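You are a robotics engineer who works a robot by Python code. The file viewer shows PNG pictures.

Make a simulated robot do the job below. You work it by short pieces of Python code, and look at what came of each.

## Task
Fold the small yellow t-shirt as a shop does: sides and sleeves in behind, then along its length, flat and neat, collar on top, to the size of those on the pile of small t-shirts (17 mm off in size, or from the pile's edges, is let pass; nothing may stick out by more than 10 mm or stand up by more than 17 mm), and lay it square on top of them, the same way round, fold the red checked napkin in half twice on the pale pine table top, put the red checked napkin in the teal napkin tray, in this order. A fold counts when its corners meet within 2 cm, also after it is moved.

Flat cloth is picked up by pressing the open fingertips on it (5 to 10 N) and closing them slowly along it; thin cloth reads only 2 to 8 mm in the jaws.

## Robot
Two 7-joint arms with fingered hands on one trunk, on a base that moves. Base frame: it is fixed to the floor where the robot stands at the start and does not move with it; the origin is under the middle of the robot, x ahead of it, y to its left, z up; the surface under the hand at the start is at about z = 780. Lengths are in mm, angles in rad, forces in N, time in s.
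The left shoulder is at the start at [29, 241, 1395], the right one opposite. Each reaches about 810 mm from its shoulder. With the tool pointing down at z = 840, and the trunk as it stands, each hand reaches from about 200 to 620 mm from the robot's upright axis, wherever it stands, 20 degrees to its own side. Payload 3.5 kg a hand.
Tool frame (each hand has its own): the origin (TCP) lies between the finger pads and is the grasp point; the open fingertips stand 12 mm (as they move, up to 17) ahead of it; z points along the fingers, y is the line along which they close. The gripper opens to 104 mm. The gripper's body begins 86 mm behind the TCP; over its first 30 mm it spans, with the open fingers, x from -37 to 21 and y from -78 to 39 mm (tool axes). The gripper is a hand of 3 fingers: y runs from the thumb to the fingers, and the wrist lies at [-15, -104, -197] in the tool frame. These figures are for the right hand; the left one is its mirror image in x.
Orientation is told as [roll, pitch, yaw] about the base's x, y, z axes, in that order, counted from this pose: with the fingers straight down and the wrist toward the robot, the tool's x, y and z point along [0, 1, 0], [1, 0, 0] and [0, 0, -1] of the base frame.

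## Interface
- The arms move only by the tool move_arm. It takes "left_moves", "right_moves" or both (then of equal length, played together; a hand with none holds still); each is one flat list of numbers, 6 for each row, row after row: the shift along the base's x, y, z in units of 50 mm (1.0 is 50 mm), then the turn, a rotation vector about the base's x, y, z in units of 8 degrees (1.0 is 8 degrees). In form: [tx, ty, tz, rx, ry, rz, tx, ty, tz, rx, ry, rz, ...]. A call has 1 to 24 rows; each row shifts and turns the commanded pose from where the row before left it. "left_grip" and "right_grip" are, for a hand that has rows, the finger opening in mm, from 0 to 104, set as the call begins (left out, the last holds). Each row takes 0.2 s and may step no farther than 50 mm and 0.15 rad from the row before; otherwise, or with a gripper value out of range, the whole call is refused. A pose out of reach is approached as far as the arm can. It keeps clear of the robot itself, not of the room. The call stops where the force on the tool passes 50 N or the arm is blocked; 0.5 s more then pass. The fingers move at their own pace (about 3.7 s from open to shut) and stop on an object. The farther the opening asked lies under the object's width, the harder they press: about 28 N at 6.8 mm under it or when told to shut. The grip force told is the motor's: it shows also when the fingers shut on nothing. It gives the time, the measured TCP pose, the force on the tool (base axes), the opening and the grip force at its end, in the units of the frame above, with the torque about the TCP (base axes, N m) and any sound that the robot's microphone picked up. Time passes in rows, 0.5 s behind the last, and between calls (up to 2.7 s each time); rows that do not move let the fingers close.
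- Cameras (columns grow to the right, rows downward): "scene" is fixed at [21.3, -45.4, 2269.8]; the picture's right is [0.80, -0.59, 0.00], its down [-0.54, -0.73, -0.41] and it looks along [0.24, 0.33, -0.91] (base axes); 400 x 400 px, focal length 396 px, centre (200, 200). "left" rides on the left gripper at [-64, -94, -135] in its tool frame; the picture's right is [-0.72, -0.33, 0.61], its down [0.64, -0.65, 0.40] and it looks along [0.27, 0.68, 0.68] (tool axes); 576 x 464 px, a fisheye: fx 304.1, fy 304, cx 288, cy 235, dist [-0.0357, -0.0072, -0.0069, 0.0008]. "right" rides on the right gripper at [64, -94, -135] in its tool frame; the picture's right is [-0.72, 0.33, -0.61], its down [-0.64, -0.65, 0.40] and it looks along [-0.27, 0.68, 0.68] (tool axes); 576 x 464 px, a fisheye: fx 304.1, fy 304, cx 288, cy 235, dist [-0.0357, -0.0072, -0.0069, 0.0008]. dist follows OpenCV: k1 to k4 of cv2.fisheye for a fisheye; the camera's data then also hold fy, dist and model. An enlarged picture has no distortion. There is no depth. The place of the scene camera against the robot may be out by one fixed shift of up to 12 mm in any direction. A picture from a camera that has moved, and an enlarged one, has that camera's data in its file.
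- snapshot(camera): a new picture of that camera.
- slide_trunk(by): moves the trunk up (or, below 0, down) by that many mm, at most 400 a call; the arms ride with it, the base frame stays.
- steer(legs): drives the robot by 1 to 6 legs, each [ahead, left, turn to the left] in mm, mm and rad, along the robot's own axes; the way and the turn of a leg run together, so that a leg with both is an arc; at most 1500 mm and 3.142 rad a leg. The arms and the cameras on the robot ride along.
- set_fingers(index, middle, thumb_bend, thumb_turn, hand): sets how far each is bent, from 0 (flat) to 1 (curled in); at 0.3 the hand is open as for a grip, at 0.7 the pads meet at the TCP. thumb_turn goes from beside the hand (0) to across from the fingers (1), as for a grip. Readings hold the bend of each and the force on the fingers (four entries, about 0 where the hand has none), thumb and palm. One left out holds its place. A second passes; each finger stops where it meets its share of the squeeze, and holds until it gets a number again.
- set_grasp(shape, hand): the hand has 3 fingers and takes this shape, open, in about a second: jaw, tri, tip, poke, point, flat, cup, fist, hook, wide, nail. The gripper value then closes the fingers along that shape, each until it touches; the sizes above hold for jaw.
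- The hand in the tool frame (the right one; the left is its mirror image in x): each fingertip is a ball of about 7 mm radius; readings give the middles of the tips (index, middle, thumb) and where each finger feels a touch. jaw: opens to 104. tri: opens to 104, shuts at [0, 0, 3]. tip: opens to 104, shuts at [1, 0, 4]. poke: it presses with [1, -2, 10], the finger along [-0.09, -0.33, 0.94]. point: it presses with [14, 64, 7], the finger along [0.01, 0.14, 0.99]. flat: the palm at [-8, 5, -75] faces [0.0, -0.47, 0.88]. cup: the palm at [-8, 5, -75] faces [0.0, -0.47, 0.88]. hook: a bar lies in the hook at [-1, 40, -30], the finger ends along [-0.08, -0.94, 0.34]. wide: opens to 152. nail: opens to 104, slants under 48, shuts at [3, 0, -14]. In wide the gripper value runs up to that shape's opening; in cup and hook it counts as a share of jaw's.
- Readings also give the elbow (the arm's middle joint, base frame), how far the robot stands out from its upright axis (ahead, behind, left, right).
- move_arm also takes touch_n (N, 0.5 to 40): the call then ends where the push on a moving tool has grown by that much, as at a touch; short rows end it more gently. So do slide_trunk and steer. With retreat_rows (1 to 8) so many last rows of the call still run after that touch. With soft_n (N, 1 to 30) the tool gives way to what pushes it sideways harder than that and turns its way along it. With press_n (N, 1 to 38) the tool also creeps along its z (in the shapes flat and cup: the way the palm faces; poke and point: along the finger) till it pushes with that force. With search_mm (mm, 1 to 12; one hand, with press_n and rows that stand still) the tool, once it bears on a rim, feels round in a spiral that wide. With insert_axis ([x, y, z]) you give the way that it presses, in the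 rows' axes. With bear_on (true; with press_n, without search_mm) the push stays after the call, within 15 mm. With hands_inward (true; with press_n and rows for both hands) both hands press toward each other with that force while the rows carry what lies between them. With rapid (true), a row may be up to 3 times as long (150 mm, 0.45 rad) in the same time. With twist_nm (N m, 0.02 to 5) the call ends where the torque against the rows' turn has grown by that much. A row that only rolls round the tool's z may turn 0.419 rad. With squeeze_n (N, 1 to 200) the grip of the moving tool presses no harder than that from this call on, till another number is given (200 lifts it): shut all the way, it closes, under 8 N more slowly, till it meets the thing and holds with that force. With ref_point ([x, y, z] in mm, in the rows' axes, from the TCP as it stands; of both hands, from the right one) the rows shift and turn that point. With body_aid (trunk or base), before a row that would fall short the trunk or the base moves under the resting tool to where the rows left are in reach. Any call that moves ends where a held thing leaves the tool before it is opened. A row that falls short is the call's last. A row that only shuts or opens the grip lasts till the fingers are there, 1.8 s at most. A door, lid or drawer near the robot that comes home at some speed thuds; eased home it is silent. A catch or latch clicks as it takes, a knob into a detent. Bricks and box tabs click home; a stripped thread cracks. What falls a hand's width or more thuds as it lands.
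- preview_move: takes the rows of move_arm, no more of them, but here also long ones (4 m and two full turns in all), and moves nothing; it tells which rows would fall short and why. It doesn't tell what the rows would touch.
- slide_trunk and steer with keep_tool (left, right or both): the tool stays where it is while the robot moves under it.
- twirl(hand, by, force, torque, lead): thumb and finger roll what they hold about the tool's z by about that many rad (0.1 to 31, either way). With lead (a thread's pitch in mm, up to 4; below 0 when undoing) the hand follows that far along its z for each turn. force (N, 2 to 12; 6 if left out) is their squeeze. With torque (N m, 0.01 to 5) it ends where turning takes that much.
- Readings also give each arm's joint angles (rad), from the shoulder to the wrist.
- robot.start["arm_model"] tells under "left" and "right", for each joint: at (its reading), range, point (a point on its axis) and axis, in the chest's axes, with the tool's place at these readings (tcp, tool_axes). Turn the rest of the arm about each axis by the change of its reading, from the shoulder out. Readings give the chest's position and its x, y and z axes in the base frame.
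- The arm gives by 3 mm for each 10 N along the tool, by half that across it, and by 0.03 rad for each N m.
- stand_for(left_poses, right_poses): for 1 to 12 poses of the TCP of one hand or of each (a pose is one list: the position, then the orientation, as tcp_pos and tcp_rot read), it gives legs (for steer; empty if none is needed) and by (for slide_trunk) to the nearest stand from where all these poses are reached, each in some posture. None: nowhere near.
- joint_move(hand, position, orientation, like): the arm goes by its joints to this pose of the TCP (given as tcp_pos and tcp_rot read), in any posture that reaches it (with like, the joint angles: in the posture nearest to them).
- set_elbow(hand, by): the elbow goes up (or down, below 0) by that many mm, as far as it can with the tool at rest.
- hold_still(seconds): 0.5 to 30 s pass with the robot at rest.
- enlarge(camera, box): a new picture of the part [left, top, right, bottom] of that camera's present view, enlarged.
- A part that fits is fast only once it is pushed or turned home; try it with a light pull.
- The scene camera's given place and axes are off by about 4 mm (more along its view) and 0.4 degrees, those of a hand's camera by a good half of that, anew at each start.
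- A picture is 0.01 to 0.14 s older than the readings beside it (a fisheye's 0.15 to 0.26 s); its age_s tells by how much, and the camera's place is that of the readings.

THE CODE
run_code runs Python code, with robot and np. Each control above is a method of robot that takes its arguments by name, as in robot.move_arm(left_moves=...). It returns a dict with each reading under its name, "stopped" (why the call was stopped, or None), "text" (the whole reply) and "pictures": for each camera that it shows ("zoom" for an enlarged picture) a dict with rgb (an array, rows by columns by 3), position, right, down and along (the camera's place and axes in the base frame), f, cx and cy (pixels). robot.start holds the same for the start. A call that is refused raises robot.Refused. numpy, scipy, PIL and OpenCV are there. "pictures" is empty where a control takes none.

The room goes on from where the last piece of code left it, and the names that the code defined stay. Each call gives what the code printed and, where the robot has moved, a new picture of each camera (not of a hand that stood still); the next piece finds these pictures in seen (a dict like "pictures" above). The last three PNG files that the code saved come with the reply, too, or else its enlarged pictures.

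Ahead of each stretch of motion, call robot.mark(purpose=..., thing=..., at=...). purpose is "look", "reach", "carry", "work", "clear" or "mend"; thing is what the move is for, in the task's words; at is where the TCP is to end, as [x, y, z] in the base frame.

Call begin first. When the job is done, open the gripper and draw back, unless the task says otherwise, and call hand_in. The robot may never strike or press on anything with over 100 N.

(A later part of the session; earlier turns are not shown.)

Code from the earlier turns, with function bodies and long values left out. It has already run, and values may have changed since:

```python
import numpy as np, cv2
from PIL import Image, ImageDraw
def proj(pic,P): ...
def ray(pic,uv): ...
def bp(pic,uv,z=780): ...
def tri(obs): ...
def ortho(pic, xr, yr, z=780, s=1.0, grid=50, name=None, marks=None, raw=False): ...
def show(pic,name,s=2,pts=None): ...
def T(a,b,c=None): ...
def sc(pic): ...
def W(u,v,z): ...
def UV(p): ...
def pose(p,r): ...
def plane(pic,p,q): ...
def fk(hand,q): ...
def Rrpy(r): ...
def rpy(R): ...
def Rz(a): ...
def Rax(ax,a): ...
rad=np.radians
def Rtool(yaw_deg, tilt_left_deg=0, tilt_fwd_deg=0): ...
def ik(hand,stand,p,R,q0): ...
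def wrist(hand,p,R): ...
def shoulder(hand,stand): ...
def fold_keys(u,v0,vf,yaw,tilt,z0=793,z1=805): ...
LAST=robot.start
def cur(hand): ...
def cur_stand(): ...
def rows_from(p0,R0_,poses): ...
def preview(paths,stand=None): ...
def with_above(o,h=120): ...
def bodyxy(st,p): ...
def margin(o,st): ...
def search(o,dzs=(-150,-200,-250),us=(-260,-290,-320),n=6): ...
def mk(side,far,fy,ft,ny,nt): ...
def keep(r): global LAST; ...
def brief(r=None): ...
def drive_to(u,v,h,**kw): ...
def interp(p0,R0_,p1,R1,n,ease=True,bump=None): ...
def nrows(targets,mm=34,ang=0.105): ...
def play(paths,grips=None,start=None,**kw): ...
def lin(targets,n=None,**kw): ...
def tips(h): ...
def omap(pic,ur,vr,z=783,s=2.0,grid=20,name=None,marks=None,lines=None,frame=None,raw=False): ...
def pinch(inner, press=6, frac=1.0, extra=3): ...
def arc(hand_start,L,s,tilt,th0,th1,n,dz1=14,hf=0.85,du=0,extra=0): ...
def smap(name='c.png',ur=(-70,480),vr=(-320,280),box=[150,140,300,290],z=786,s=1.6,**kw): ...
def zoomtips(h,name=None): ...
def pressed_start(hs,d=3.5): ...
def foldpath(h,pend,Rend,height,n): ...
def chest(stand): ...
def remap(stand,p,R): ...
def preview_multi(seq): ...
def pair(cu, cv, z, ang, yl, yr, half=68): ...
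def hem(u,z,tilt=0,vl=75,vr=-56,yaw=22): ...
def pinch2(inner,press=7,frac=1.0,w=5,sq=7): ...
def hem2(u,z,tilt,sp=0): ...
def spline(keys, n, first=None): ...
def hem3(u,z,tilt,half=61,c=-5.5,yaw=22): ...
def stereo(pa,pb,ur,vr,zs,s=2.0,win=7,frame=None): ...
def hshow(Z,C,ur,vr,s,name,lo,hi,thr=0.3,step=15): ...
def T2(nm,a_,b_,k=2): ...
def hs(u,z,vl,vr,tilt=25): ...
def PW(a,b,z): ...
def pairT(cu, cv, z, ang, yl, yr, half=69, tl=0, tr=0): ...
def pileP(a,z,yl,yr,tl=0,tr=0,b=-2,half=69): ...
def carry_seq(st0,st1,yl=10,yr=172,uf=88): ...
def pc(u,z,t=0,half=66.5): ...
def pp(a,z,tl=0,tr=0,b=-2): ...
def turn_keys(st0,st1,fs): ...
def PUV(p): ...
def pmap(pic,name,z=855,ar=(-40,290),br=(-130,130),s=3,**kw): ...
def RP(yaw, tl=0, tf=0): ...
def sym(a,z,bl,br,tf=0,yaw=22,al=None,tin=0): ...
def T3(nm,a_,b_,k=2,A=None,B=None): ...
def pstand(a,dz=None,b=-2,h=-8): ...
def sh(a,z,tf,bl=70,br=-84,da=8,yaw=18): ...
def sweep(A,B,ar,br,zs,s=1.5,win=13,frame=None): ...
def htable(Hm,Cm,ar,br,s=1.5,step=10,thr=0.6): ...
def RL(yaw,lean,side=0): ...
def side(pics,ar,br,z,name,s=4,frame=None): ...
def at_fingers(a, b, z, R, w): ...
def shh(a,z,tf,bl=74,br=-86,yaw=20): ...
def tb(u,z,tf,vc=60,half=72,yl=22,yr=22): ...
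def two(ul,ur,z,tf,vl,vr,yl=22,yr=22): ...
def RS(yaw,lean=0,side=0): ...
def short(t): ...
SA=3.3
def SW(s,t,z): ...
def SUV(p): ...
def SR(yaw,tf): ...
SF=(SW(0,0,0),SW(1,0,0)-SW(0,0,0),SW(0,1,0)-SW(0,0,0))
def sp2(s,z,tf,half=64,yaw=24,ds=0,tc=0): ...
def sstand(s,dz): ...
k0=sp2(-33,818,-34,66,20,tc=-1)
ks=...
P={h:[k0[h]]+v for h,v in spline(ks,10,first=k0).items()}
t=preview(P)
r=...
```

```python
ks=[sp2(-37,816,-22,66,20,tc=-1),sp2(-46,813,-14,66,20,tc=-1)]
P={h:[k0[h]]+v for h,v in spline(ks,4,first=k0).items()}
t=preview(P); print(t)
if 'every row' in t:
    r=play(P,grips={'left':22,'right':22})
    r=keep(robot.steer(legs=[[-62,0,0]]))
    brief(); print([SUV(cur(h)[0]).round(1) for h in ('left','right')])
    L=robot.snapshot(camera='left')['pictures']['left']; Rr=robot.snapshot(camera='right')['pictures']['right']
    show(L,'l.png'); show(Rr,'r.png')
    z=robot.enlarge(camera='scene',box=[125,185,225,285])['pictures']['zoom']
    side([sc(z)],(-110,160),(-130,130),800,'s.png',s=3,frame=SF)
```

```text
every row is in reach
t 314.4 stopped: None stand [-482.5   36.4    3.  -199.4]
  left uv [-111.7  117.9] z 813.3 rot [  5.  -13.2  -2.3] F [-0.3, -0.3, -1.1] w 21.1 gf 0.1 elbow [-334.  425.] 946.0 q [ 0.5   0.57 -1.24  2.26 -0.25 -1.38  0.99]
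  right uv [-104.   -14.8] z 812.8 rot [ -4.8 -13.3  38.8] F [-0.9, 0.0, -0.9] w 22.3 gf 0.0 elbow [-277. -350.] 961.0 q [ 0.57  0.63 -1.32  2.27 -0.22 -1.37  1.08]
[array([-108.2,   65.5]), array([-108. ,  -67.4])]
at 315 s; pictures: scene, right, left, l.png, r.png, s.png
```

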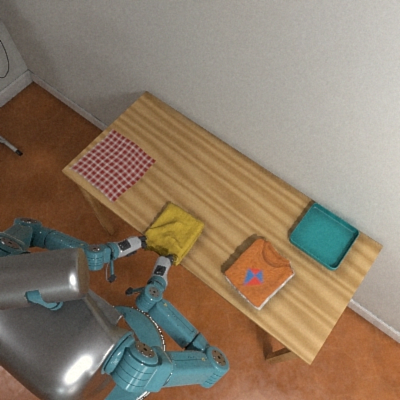

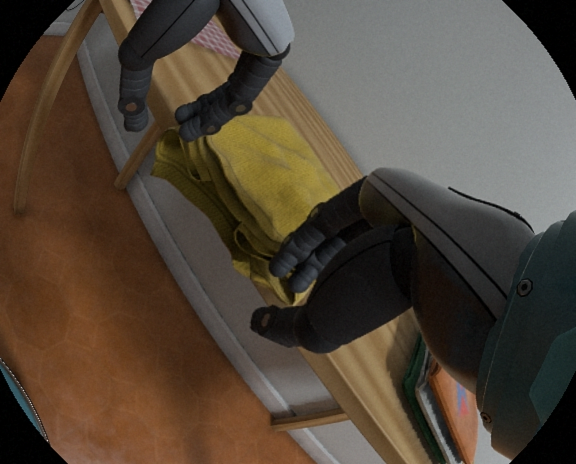

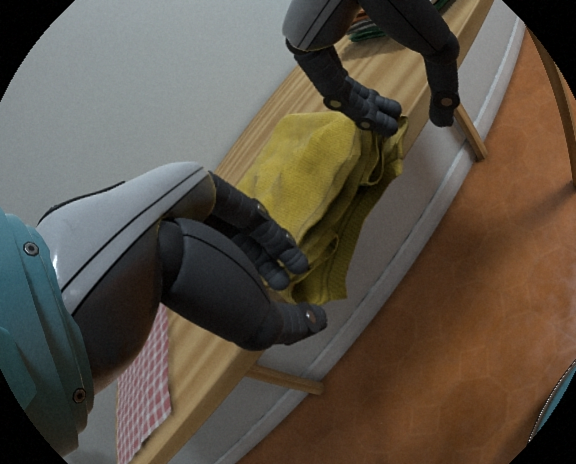

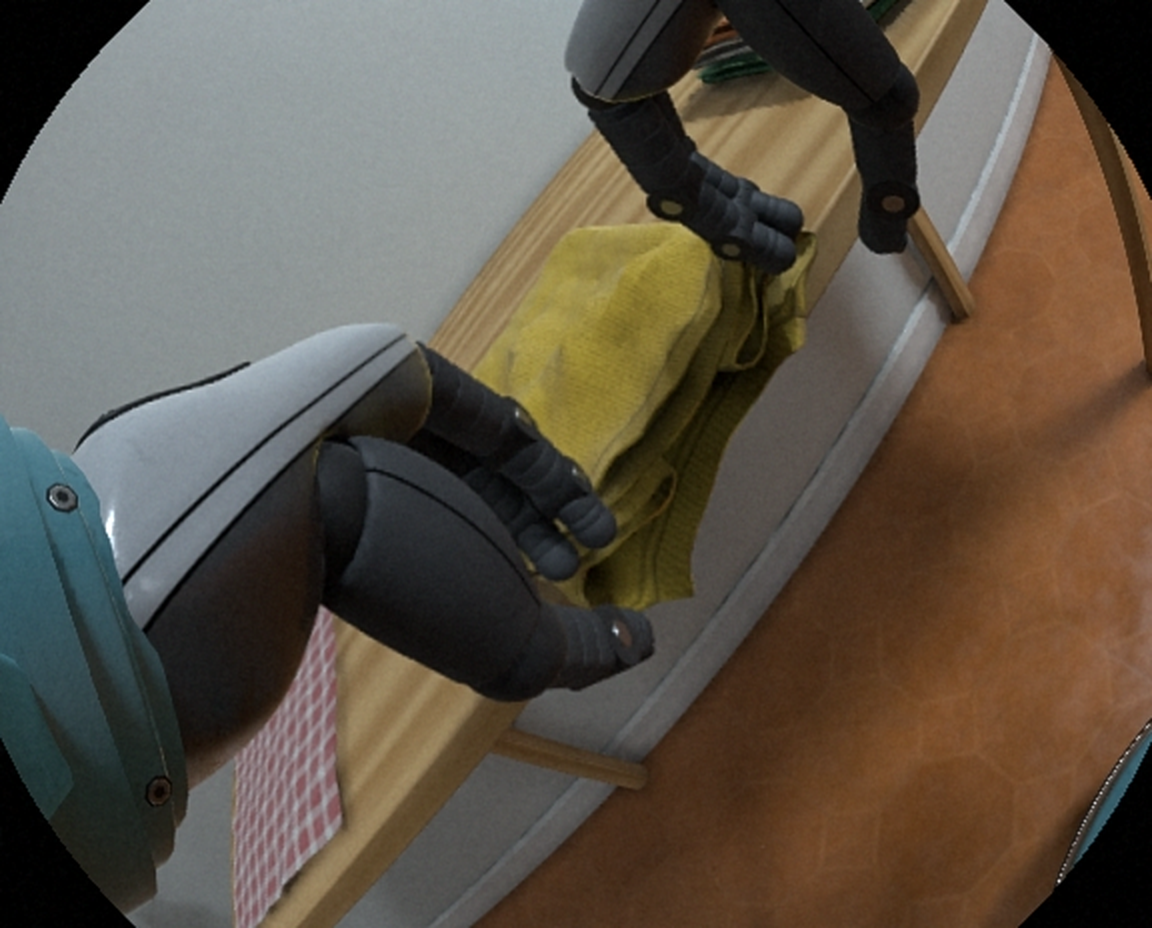

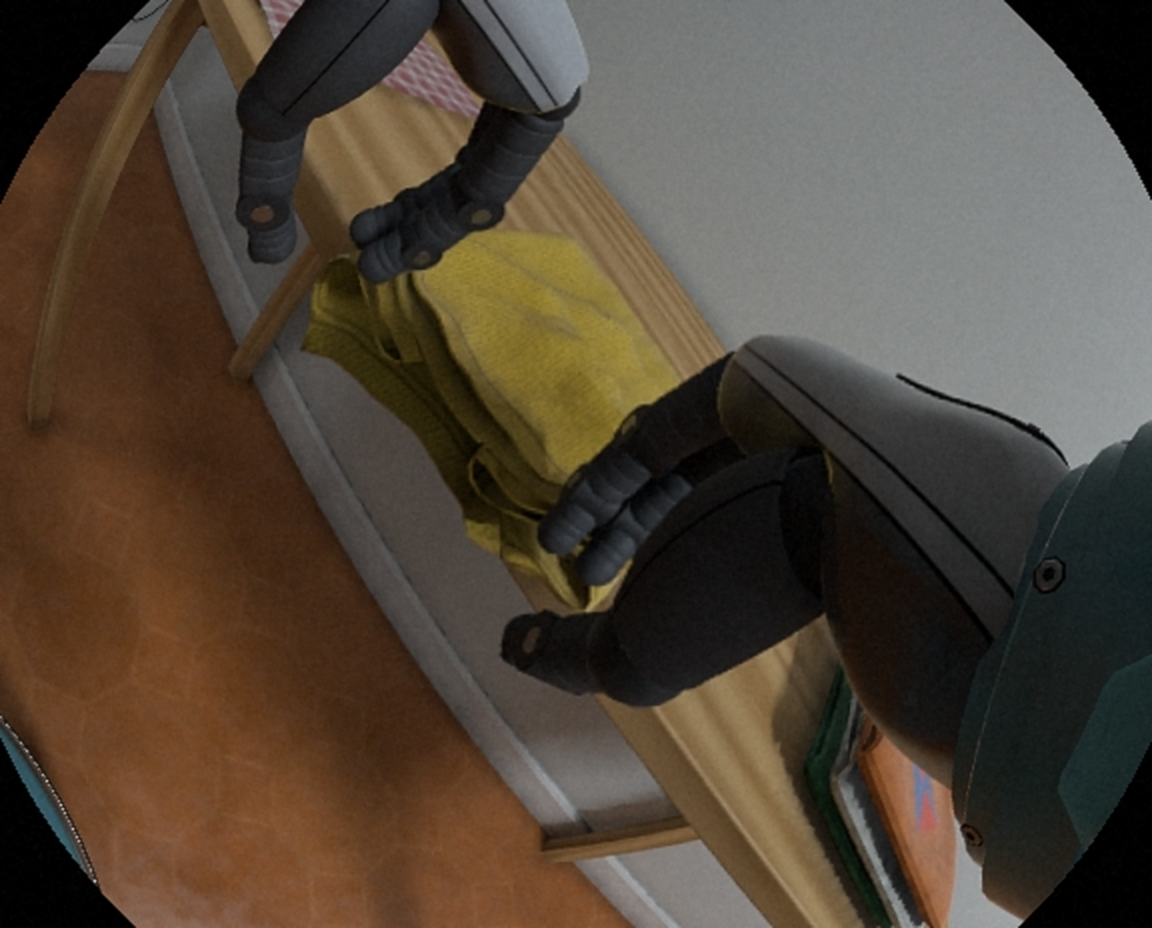

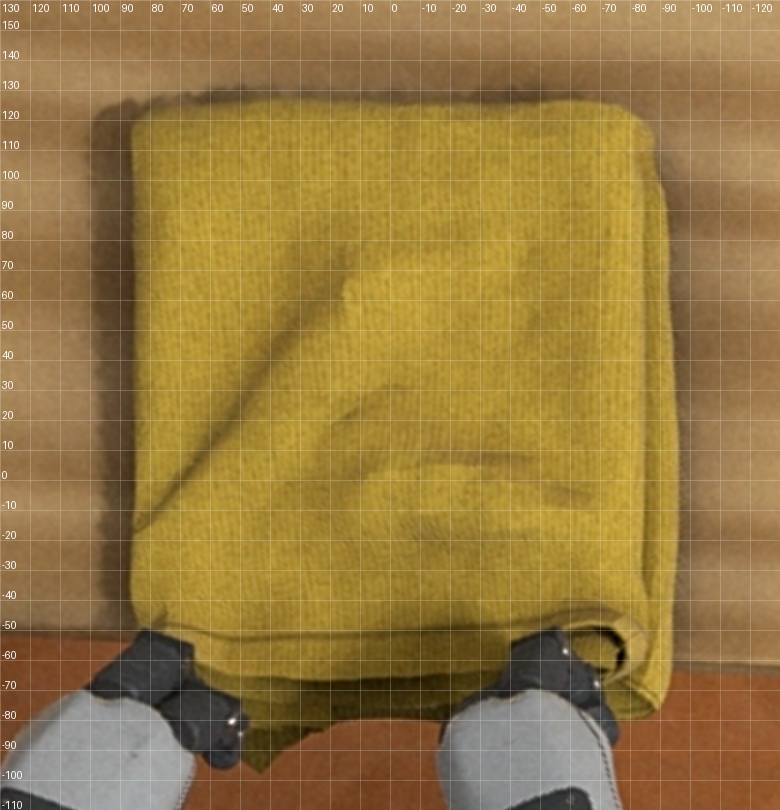

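```python
zA=robot.enlarge(camera='left',box=[240,80,470,310])['pictures']['zoom']; zB=robot.enlarge(camera='right',box=[110,90,340,320])['pictures']['zoom']
show(zA,'a.png'); show(zB,'b.png')
def T4(nm,a_,b_,A,B,k=2,f=SUV):
    p,e=tri([(A,np.array(a_)/k),(B,np.array(b_)/k)]); print(nm,f(p).round(1),round(p[2],1),np.round(e,1)); return p
T4('collar tip L',(693,596),(303,349),L,Rr)
T4('collar tip R',(800,345),(467,533),L,Rr)
print([(SUV(p['position']).round(0),p['position'][2]) for p in (L,Rr)])
ar,br=(-95,135),(-105,100)
Hm,Cm=sweep(zA,zB,ar,br,np.arange(765,835,0.5),s=2,win=12,frame=SF); htable(Hm,Cm,ar,br,s=2,step=10,thr=0.5)
```

```text
collar tip L [-88.5  54.5] 760.8 [0.3 0.3]
collar tip R [-94.  -39.6] 786.4 [1.1 1.1]
[(array([-248.,   37.]), np.float64(917.5)), (array([-248.,  -39.]), np.float64(916.1))]
       95   85   75   65   55   45   35   25   15    5   -5  -15  -25  -35  -45  -55  -65  -75  -85  -95
 130    .    .    .    .    .    .  770  794  788  818  813  806  817    .    .    .    .    .    .    .
 120    .    .    .    .    .  785    .    .  781  780  792  789  773  819    .    .    .    .    .    .
 110    .    .    .    .  769  797  817    .  787  789  789  785  821    .    .    .    .    .    .    .
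 100  769    .    .    .    .    .    .    .  801  816  815  791  825    .    .    .    .    .    .    .
  90    .    .    .    .    .    .  821    .  800    .  827    .  817    .    .    .    .    .    .    .
  80    .    .    .    .    .    .  827    .  805  768  773  773  773    .    .  790    .    .    .    .
  70    .    .    .    .    .  797  830    .  825  811  832  766  782    .    .    .    .    .    .    .
  60  786    .    .    .    .    .    .    .  772  786    .    .  812  817    .  787    .    .    .    .
  50  786    .    .    .    .    .    .    .  798  781    .  788    .  809    .    .    .    .    .    .
  40    .    .    .    .    .    .    .    .    .  787  827    .  776    .    .    .    .    .    .  799
  30    .    .    .    .    .    .    .    .    .  794    .    .  774    .    .  765    .    .    .    .
  20    .  768    .  827    .    .    .    .  767  775    .  769    .  820    .    .    .  821    .    .
  10    .    .    .    .  834    .    .    .    .  781  774  775  766  778  775    .  826    .  811  787
   0    .    .  813    .    .    .    .    .    .  786    .  765  765  765    .    .  827    .  810    .
 -10    .    .  824    .    .    .    .    .    .  783  779  771  771  765    .    .    .    .    .  808
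 -20    .    .  791  824  766    .    .    .    .    .  783  785  776  768    .    .    .  829    .    .
 -30  773    .    .  792  825    .    .    .    .  767  767  783  778  773    .    .  828  795    .    .
 -40    .  813  770  767  825    .    .  765  767  765  773  787  782  772    .  822  828  767    .  780
 -50    .    .  769    .    .    .  791    .  768  770  780  790  787  785    .    .  801    .  801    .
 -60  766  783  773  774  770  767  769  805  769  765  789  794  792  790  802    .  811  807    .    .
 -70  765  824  774  769  769  770  801  810  766  769  767  798  798  787  799    .  834    .    .    .
 -80  834  831  777  767  797  798  765  806  815  773  774  774  773  784  791  788  798  800  799  776
 -90  820  785  813  819  799  765  808  812  815  808  784  789  781  787  787  786  804  803    .  777
at 315 s; pictures: a.png, b.png
```

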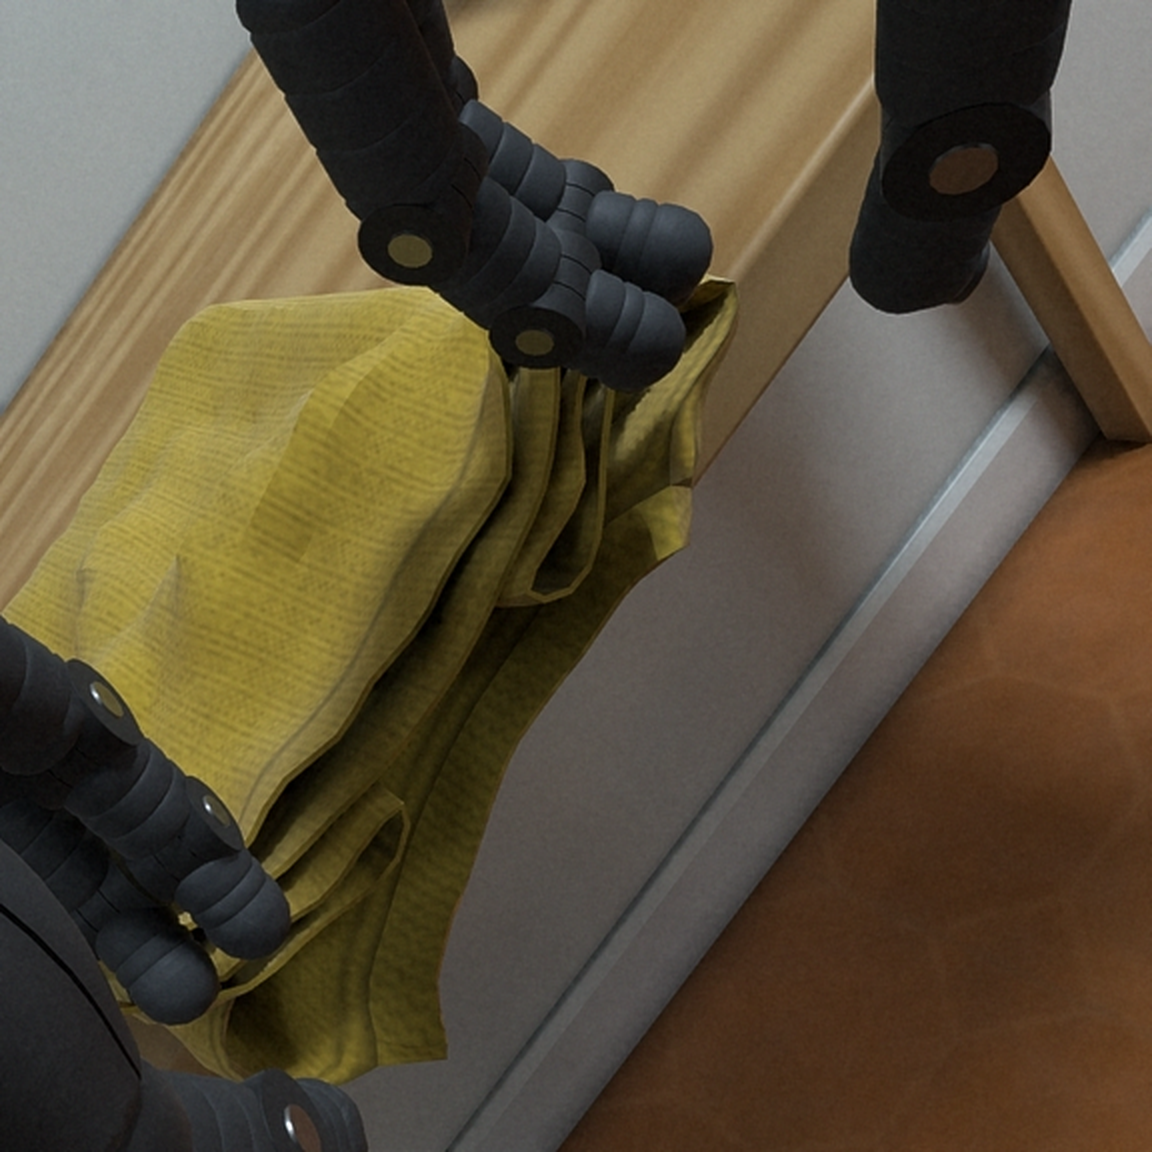

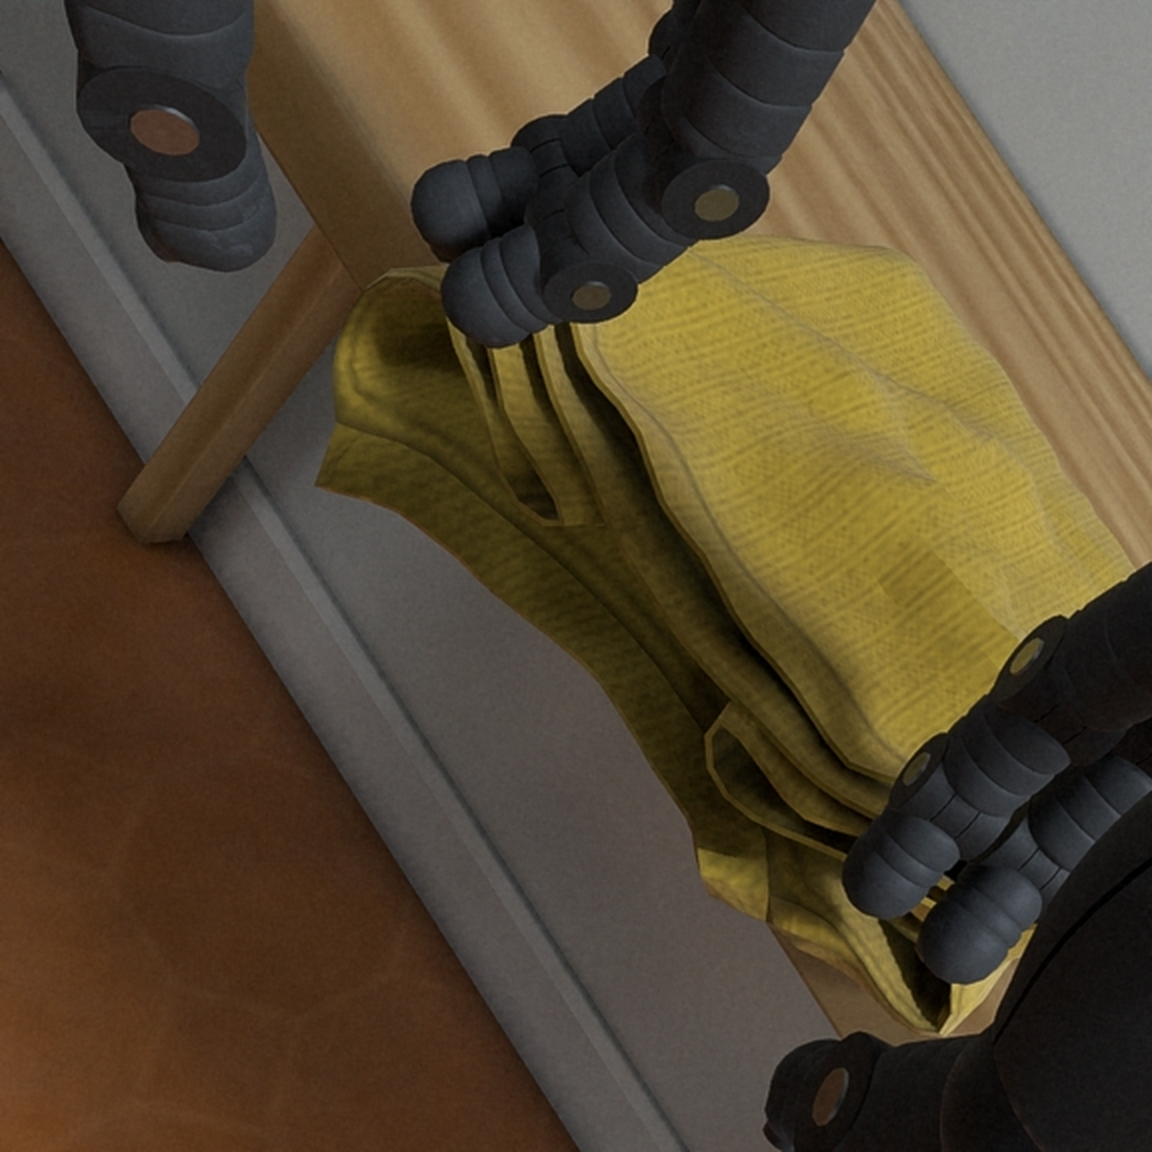

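```python
T4('L collar tip',(445,1058),(317,485),zA,zB)
T4('L collar base',(378,1066),(337,423),zA,zB)
T4('R shoulder corner',(737,283),(940,1034),zA,zB)
T4('R collar base',(692,487),(767,918),zA,zB)
T4('R collar tip',(688,545),(703,882),zA,zB)
T4('L flap corner',(408,820),(545,520),zA,zB)
T4('R flap corner',(565,597),(708,738),zA,zB)
# table edge, for reference
for t_ in (66,-70): print('table edge s at t',t_,(-49+t_*np.sin(rad(SA)))/np.cos(rad(SA)))
```

```text
L collar tip [-88.8  54.7] 760.0 [0. 0.]
L collar base [-81.7  63.2] 765.6 [0.1 0.1]
R shoulder corner [-79.9 -85.2] 796.6 [0.4 0.4]
R collar base [-85.6 -52.3] 784.6 [0.1 0.1]
R collar tip [-93.4 -41. ] 784.5 [0.2 0.2]
L flap corner [-84.3  23.3] 793.4 [0.4 0.4]
R flap corner [-87.5 -22.1] 796.4 [0.7 0.7]
table edge s at t 66 -45.27584988272985
table edge s at t -70 -53.1175605435664
at 315 s; pictures: none, as the robot has not moved
```

```python
def scoop(sl,sr,z,lean,w,yaw=16,tl=60,tr=-65):
    out={}
    for h,s_,t_,sg in (('left',sl,tl,-1),('right',sr,tr,1)):
        R=Rz(rad(SA))@RS(sg*yaw,lean); f=np.array([-sg*2.5,w/2+7,4])
        out[h]=(SW(s_,t_,z)-R@f,R)
    return out
def thumbs(k,w): return [(SUV(p+R@np.array([0,-w/2-8,3])).round(0),round((p+R@np.array([0,-w/2-8,3]))[2])) for p,R in k.values()]
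K1=scoop(-34,-39,836,-36,70); K2=scoop(-32,-37,798,-38,70); K3=scoop(-32,-37,798,-47,50); K4=scoop(-33,-38,798,-46,28); K5=scoop(-36,-42,798,-38,12); K6=scoop(-38,-45,798,-33,4)
for k,w in ((K1,70),(K2,70),(K3,50),(K4,28),(K5,12),(K6,4)): print(w,thumbs(k,w),[(SUV(p).round(0),round(p[2])) for p,R in k.values()])
print(short(preview_multi([(cur_stand(),k) for k in (K1,K2,K3,K4,K5,K6)])))
K0=sp2(-100,826,-24,68,18,tc=-2)
P=spline([K0,K1,K2],12); t=preview(P); print(t)
if 'every row' in t:
    robot.mark(purpose='reach',thing='small yellow t-shirt',at=[float(x) for x in SW(-50,0,796)])
    r=play(P,grips={'left':70,'right':70})
    brief()
    for h in ('left','right'): print([(SUV(t).round(0),round(t[2],1)) for t in tips(h)])
    L=robot.snapshot(camera='left')['pictures']['left']; Rr=robot.snapshot(camera='right')['pictures']['right']
    show(L,'l.png'); show(Rr,'r.png')
```

```text
70 [(array([-101.,   77.]), 787), (array([-106.,  -82.]), 787)] [(array([-70.,  68.]), 815), (array([-75., -73.]), 815)]
70 [(array([-98.,  76.]), 746), (array([-103.,  -81.]), 746)] [(array([-67.,  67.]), 775), (array([-72., -72.]), 775)]
50 [(array([-76.,  70.]), 751), (array([-81., -75.]), 751)] [(array([-56.,  64.]), 777), (array([-61., -69.]), 777)]
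28 [(array([-63.,  66.]), 768), (array([-68., -71.]), 768)] [(array([-50.,  62.]), 786), (array([-55., -67.]), 786)]
12 [(array([-58.,  64.]), 782), (array([-64., -69.]), 782)] [(array([-49.,  61.]), 793), (array([-55., -66.]), 793)]
4 [(array([-55.,  62.]), 788), (array([-62., -67.]), 788)] [(array([-48.,  60.]), 796), (array([-55., -65.]), 796)]
every row is in reach
every row is in reach
t 317.4 stopped: None stand [-482.8   36.4    3.  -199.3]
  left uv [-70.9 121.9] z 775.1 rot [  0.1 -37.9   2.4] F [-0.8, 0.1, -2.1] w 71.0 gf 0.0 elbow [-376.  429.] 936.0 q [ 0.34  0.6  -1.27  1.93 -0.99 -0.96  1.57]
  right uv [-68.1 -17.8] z 775.0 rot [ -0.1 -37.9  34.3] F [-1.3, -1.0, 0.4] w 70.8 gf 0.1 elbow [-322. -358.] 947.0 q [ 0.39  0.65 -1.36  1.95 -0.99 -1.    1.64]
[(array([-35.,  52.]), np.float64(798.0)), (array([-29.,  68.]), np.float64(797.5)), (array([-98.,  77.]), np.float64(746.1))]
[(array([-40., -57.]), np.float64(797.7)), (array([-35., -73.]), np.float64(797.5)), (array([-104.,  -81.]), np.float64(746.5))]
at 318 s; pictures: scene, right, left, l.png, r.png
```

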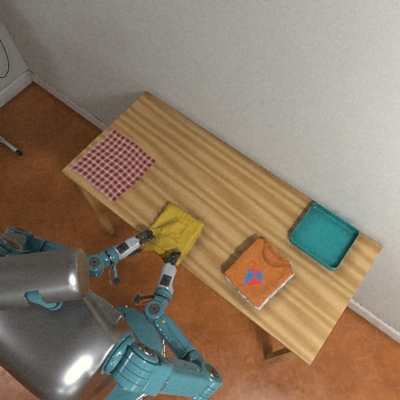

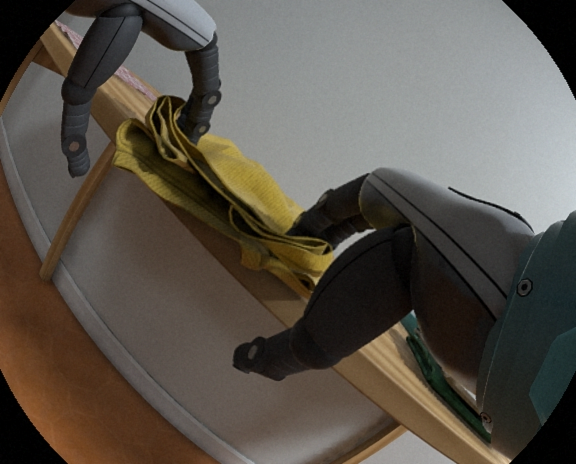

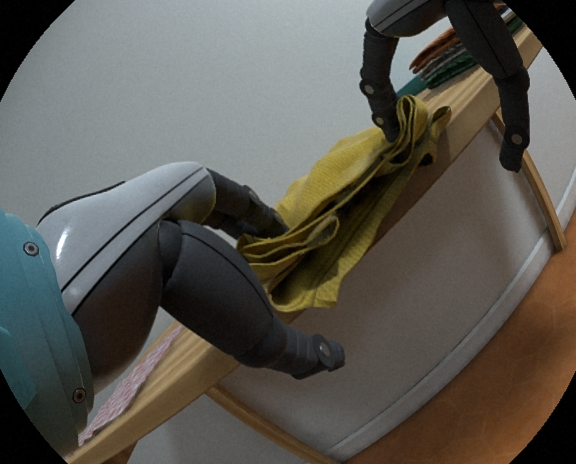

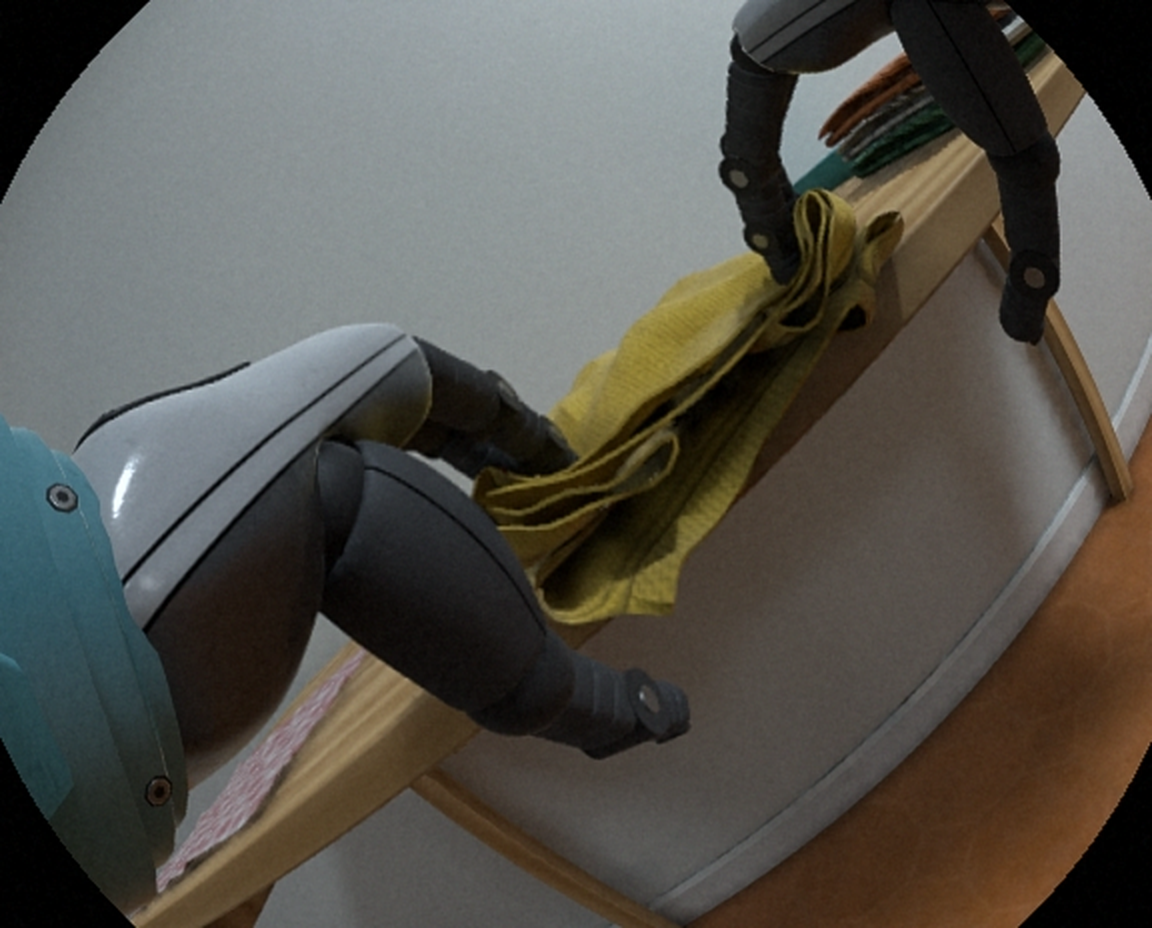

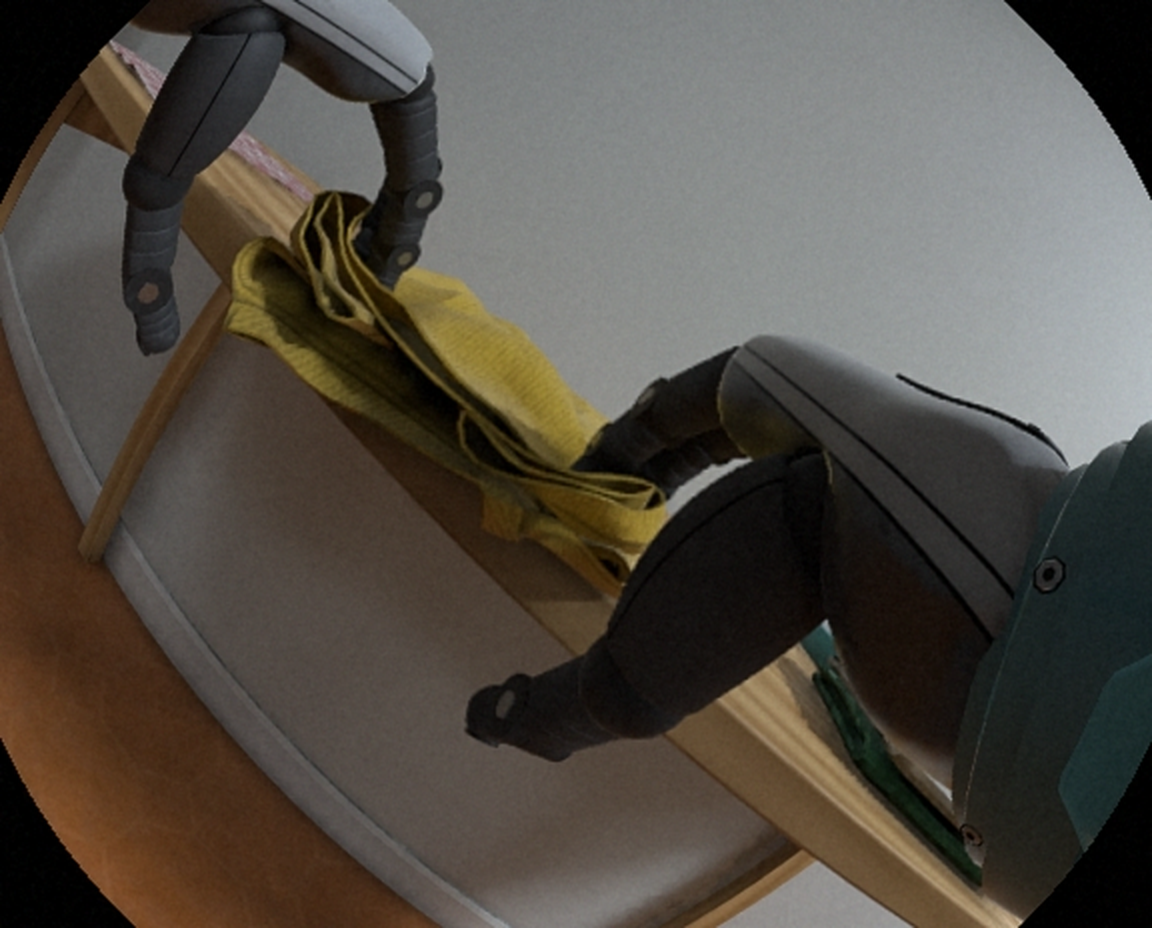

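```python
def path_w(keys,n):
    # keys: (w, sl, sr, z, lean); evenly in the opening
    K=np.array(keys,float); ws=np.linspace(K[0,0],K[-1,0],n+1)[1:]; out={'left':[],'right':[]}
    for w in ws:
        v=[np.interp(-w,-K[:,0],K[:,j]) for j in range(1,5)]; k=scoop(v[0],v[1],v[2],v[3],w)
        for h in out: out[h].append(k[h])
    return out
P=path_w([(70,-32,-37,798.5,-38),(50,-32,-37,799,-44),(26,-33,-38,798.5,-44)],8)
r=play(P,grips={'left':26,'right':26},squeeze_n=11)
for h in ('left','right'): print(LAST[h+'_contact_force'],LAST[h+'_gripper_width'],[(SUV(t).round(0),round(t[2],1)) for t in tips(h)])
a_=robot.enlarge(camera='left',box=[206,180,386,360])['pictures']['zoom']; b_=robot.enlarge(camera='right',box=[190,180,370,360])['pictures']['zoom']
P=path_w([(26,-33,-38,798.5,-44),(14,-35,-41,799,-39),(6,-37,-44,799.5,-35)],4)
P={h:v+[v[-1]]*2 for h,v in P.items()}
r=play(P,grips={'left':0,'right':0},squeeze_n=11)
brief()
for h in ('left','right'): print([(SUV(t).round(0),round(t[2],1)) for t in tips(h)])
c_=robot.enlarge(camera='left',box=[206,180,386,360])['pictures']['zoom']; d_=robot.enlarge(camera='right',box=[190,180,370,360])['pictures']['zoom']
Image.fromarray(np.vstack([np.hstack([a_['rgb'],b_['rgb']]),np.hstack([c_['rgb'],d_['rgb']])])).save('c.png')
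Rr=robot.snapshot(camera='right')['pictures']['right']; show(Rr,'r.png')
L=robot.snapshot(camera='left')['pictures']['left']; show(L,'l.png')
```

```text
[-2.1, -0.4, -2.3] 20.4 [(array([-40.,  53.]), np.float64(796.0)), (array([-34.,  69.]), np.float64(796.4)), (array([-62.,  65.]), np.float64(774.7))]
[-2.5, -1.3, -0.2] 20.9 [(array([-44., -58.]), np.float64(795.5)), (array([-39., -74.]), np.float64(798.6)), (array([-65., -69.]), np.float64(776.6))]
t 322.0 stopped: None stand [-482.8   36.4    3.  -199.3]
  left uv [-51.  116.5] z 797.0 rot [ -0.2 -35.1   2.6] F [-0.3, -1.3, -1.7] w 11.6 gf 10.9 elbow [-358.  427.] 939.0 q [ 0.4   0.58 -1.23  1.99 -0.79 -0.97  1.42]
  right uv [-50.2  -9.8] z 797.2 rot [ -0.3 -34.9  34.4] F [-1.2, -1.5, -0.3] w 10.3 gf 6.6 elbow [-306. -354.] 950.0 q [ 0.46  0.64 -1.31  2.02 -0.79 -1.02  1.48]
[(array([-39.,  52.]), np.float64(800.5)), (array([-34.,  69.]), np.float64(801.1)), (array([-55.,  61.]), np.float64(788.9))]
[(array([-45., -56.]), np.float64(799.7)), (array([-39., -72.]), np.float64(800.2)), (array([-61., -66.]), np.float64(790.1))]
at 322 s; pictures: scene, right, left, c.png, r.png, l.png
```

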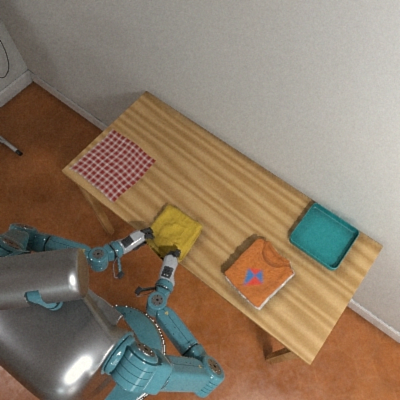

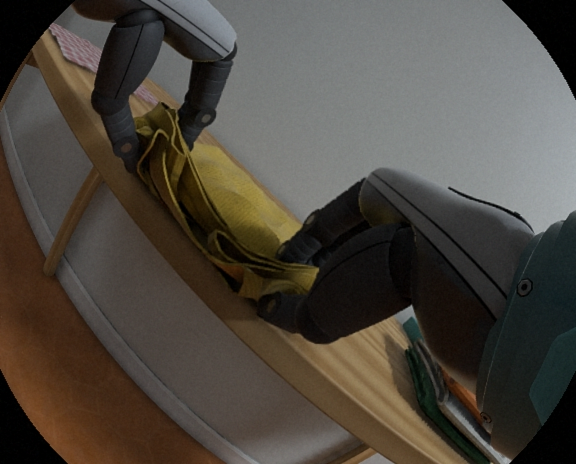

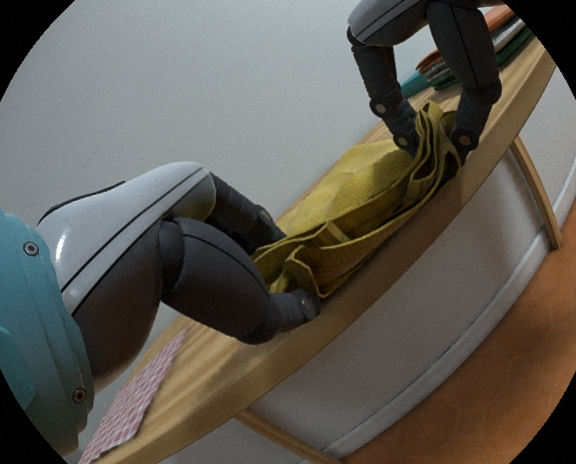

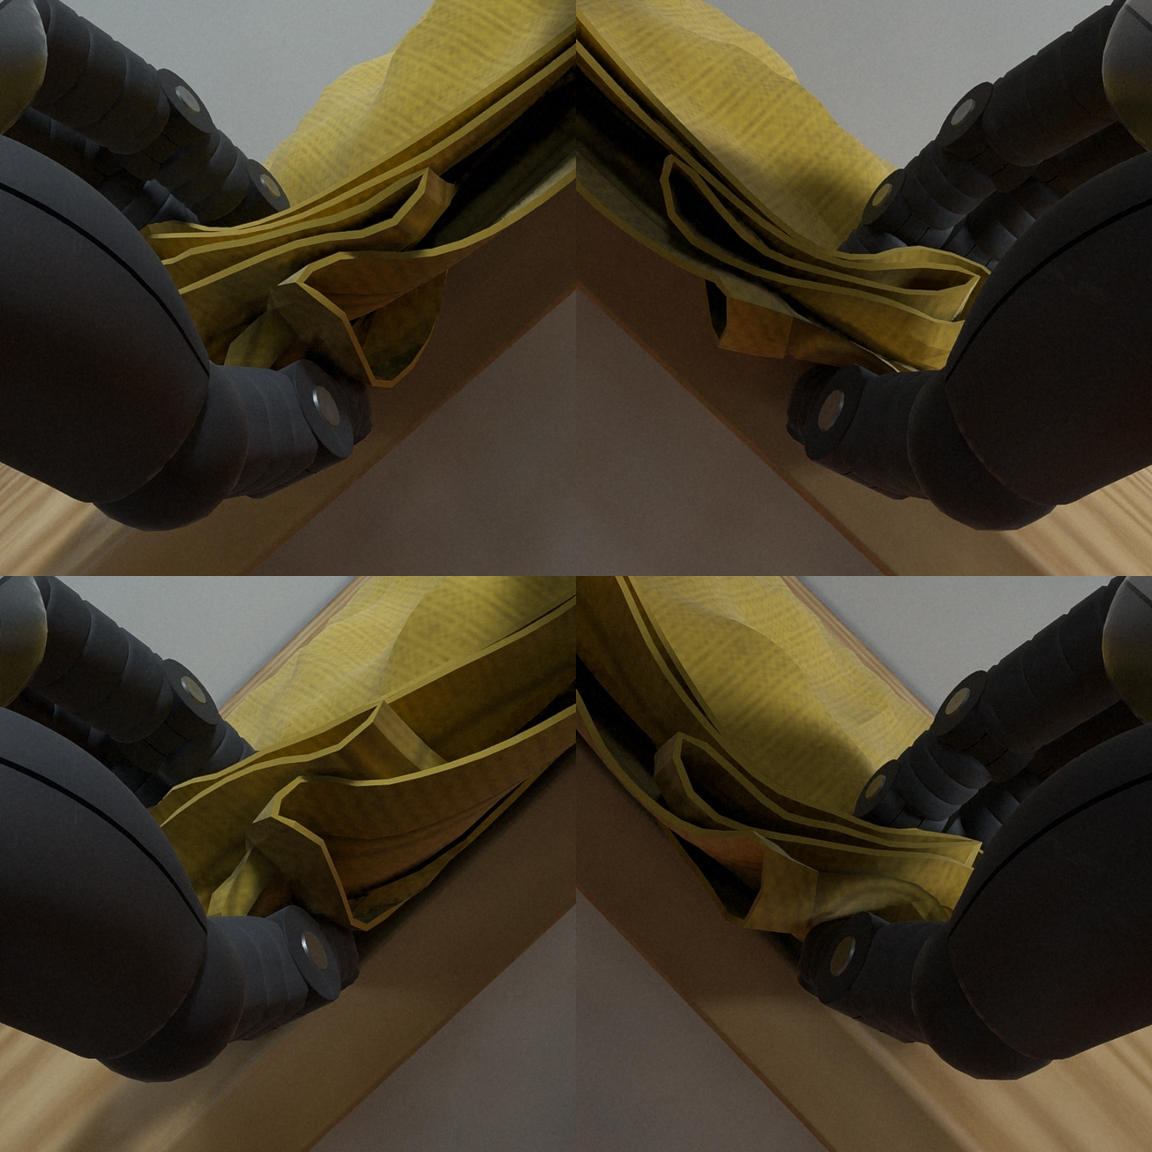

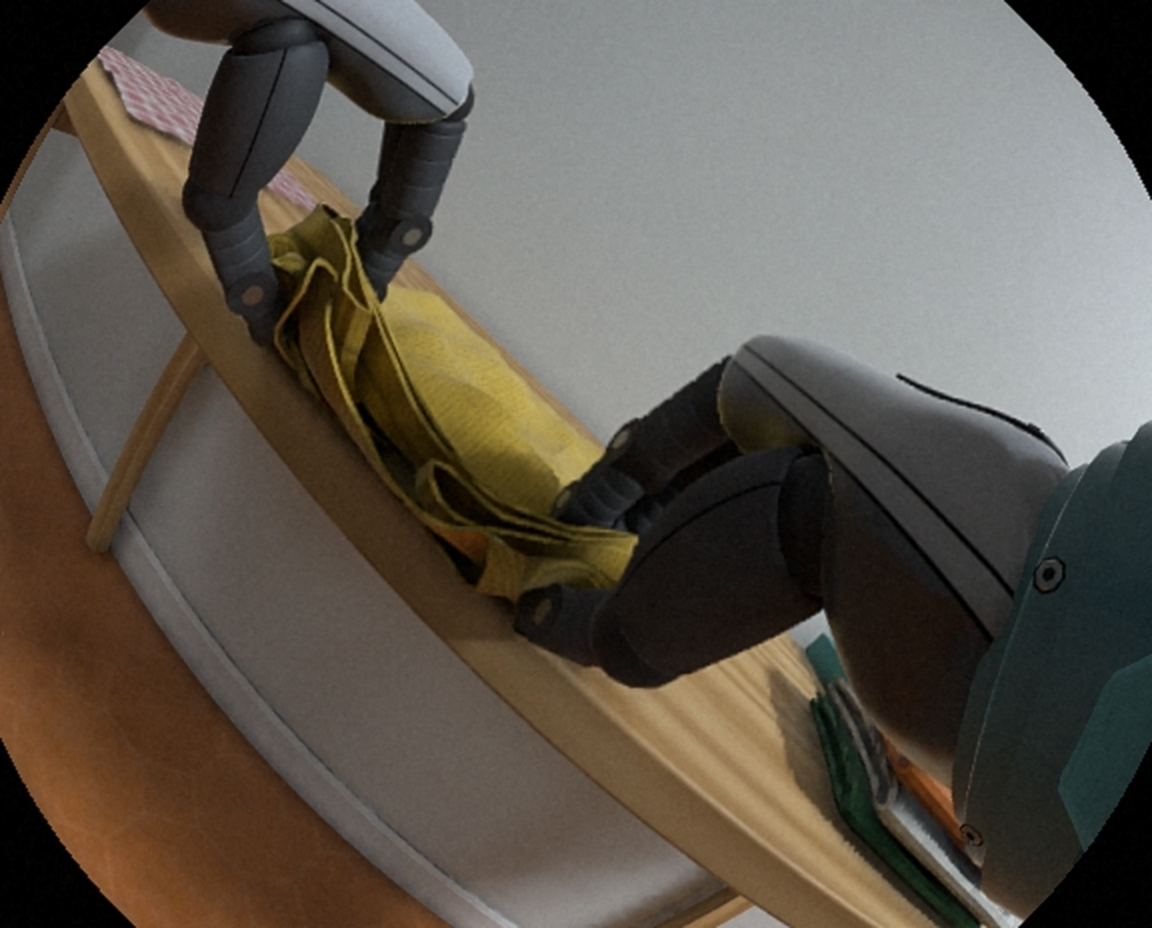

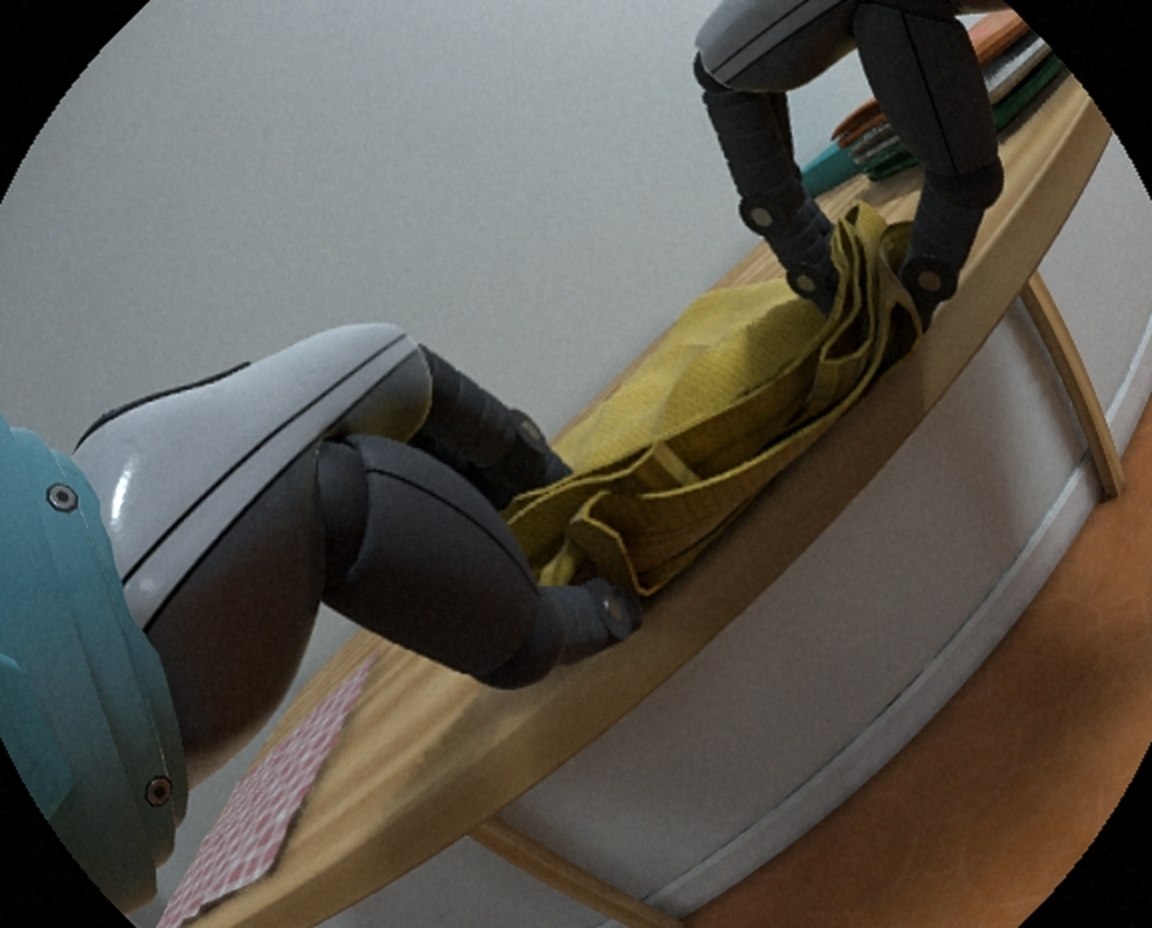

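```python
print([(SUV(cur(h)[0]).round(1),cur(h)[0][2]) for h in ('left','right')])
HF=62.5
def holdS(s,z,tf,ang,yaw=18):  # ang: direction grip->fold, 0 = away from me, 90 = down
    d=np.array([np.cos(rad(ang)),-np.sin(rad(ang))])*3
    return {'left':(SW(s+d[0],-2.5+HF,z+d[1]),SR(-yaw,tf)),'right':(SW(s-d[0],-2.5-HF,z-d[1]),SR(yaw,tf))}
def holdP(a,z,tf,ang,yaw=18,bc=0):
    d=np.array([np.cos(rad(ang)),-np.sin(rad(ang))])*3
    return {'left':(PW(a+d[0],bc+HF,z+d[1]),RP(-yaw,0,tf)),'right':(PW(a-d[0],bc-HF,z-d[1]),RP(yaw,0,tf))}
s0=cur_stand(); sA=pstand(-450,b=0); sB=pstand(-345,b=0)
lift=[holdS(-42,835,-35,20),holdS(-12,900,-28,45),holdS(20,965,-16,70),holdS(5,1035,-4,90)]
seq=[(s0,k) for k in lift]+[(sA,holdP(-12,1030,0,90)),(sA,holdP(-5,990,2,92)),(sB,holdP(140,940,22,140)),(sB,holdP(165,885,32,165)),(sB,holdP(176,858,36,178)),(sB,holdP(215,858,8,180))]
print(short(preview_multi(seq)))
```

```text
[(array([-47.6,  60.7]), np.float64(797.0)), (array([-54. , -65.5]), np.float64(797.2))]
every row is in reach
at 322 s; pictures: scene
```

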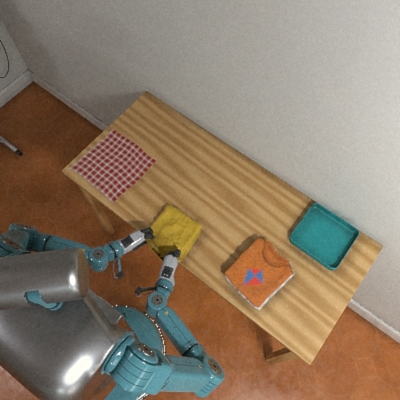

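```python
print(cur_stand())
print(sA,sB)
for h in ['left','right']:
    print(h,cur(h))
```

```text
(np.float64(-482.78049172918344), np.float64(36.42412395278574), np.float64(3.005466326134015), -199.29999999999995)
(np.float64(-452.62641139215685), np.float64(-216.69122142209494), -8, -199.29999999999995) (np.float64(-348.6482641742919), np.float64(-231.3043970229018), -8, -199.29999999999995)
left (array([178.4, 466.7, 797. ]), array([[-0.04268549,  0.81709772,  0.57491675],
       [ 0.9990832 ,  0.03679424,  0.02188469],
       [-0.00327169,  0.57532382, -0.81791919]]))
right (array([212.1, 345. , 797.2]), array([[-0.56227477,  0.67695717,  0.4749485 ],
       [ 0.8269403 ,  0.46313132,  0.31887163],
       [-0.00410109,  0.57204753, -0.82021022]]))
at 322 s; pictures: none, as the robot has not moved
```

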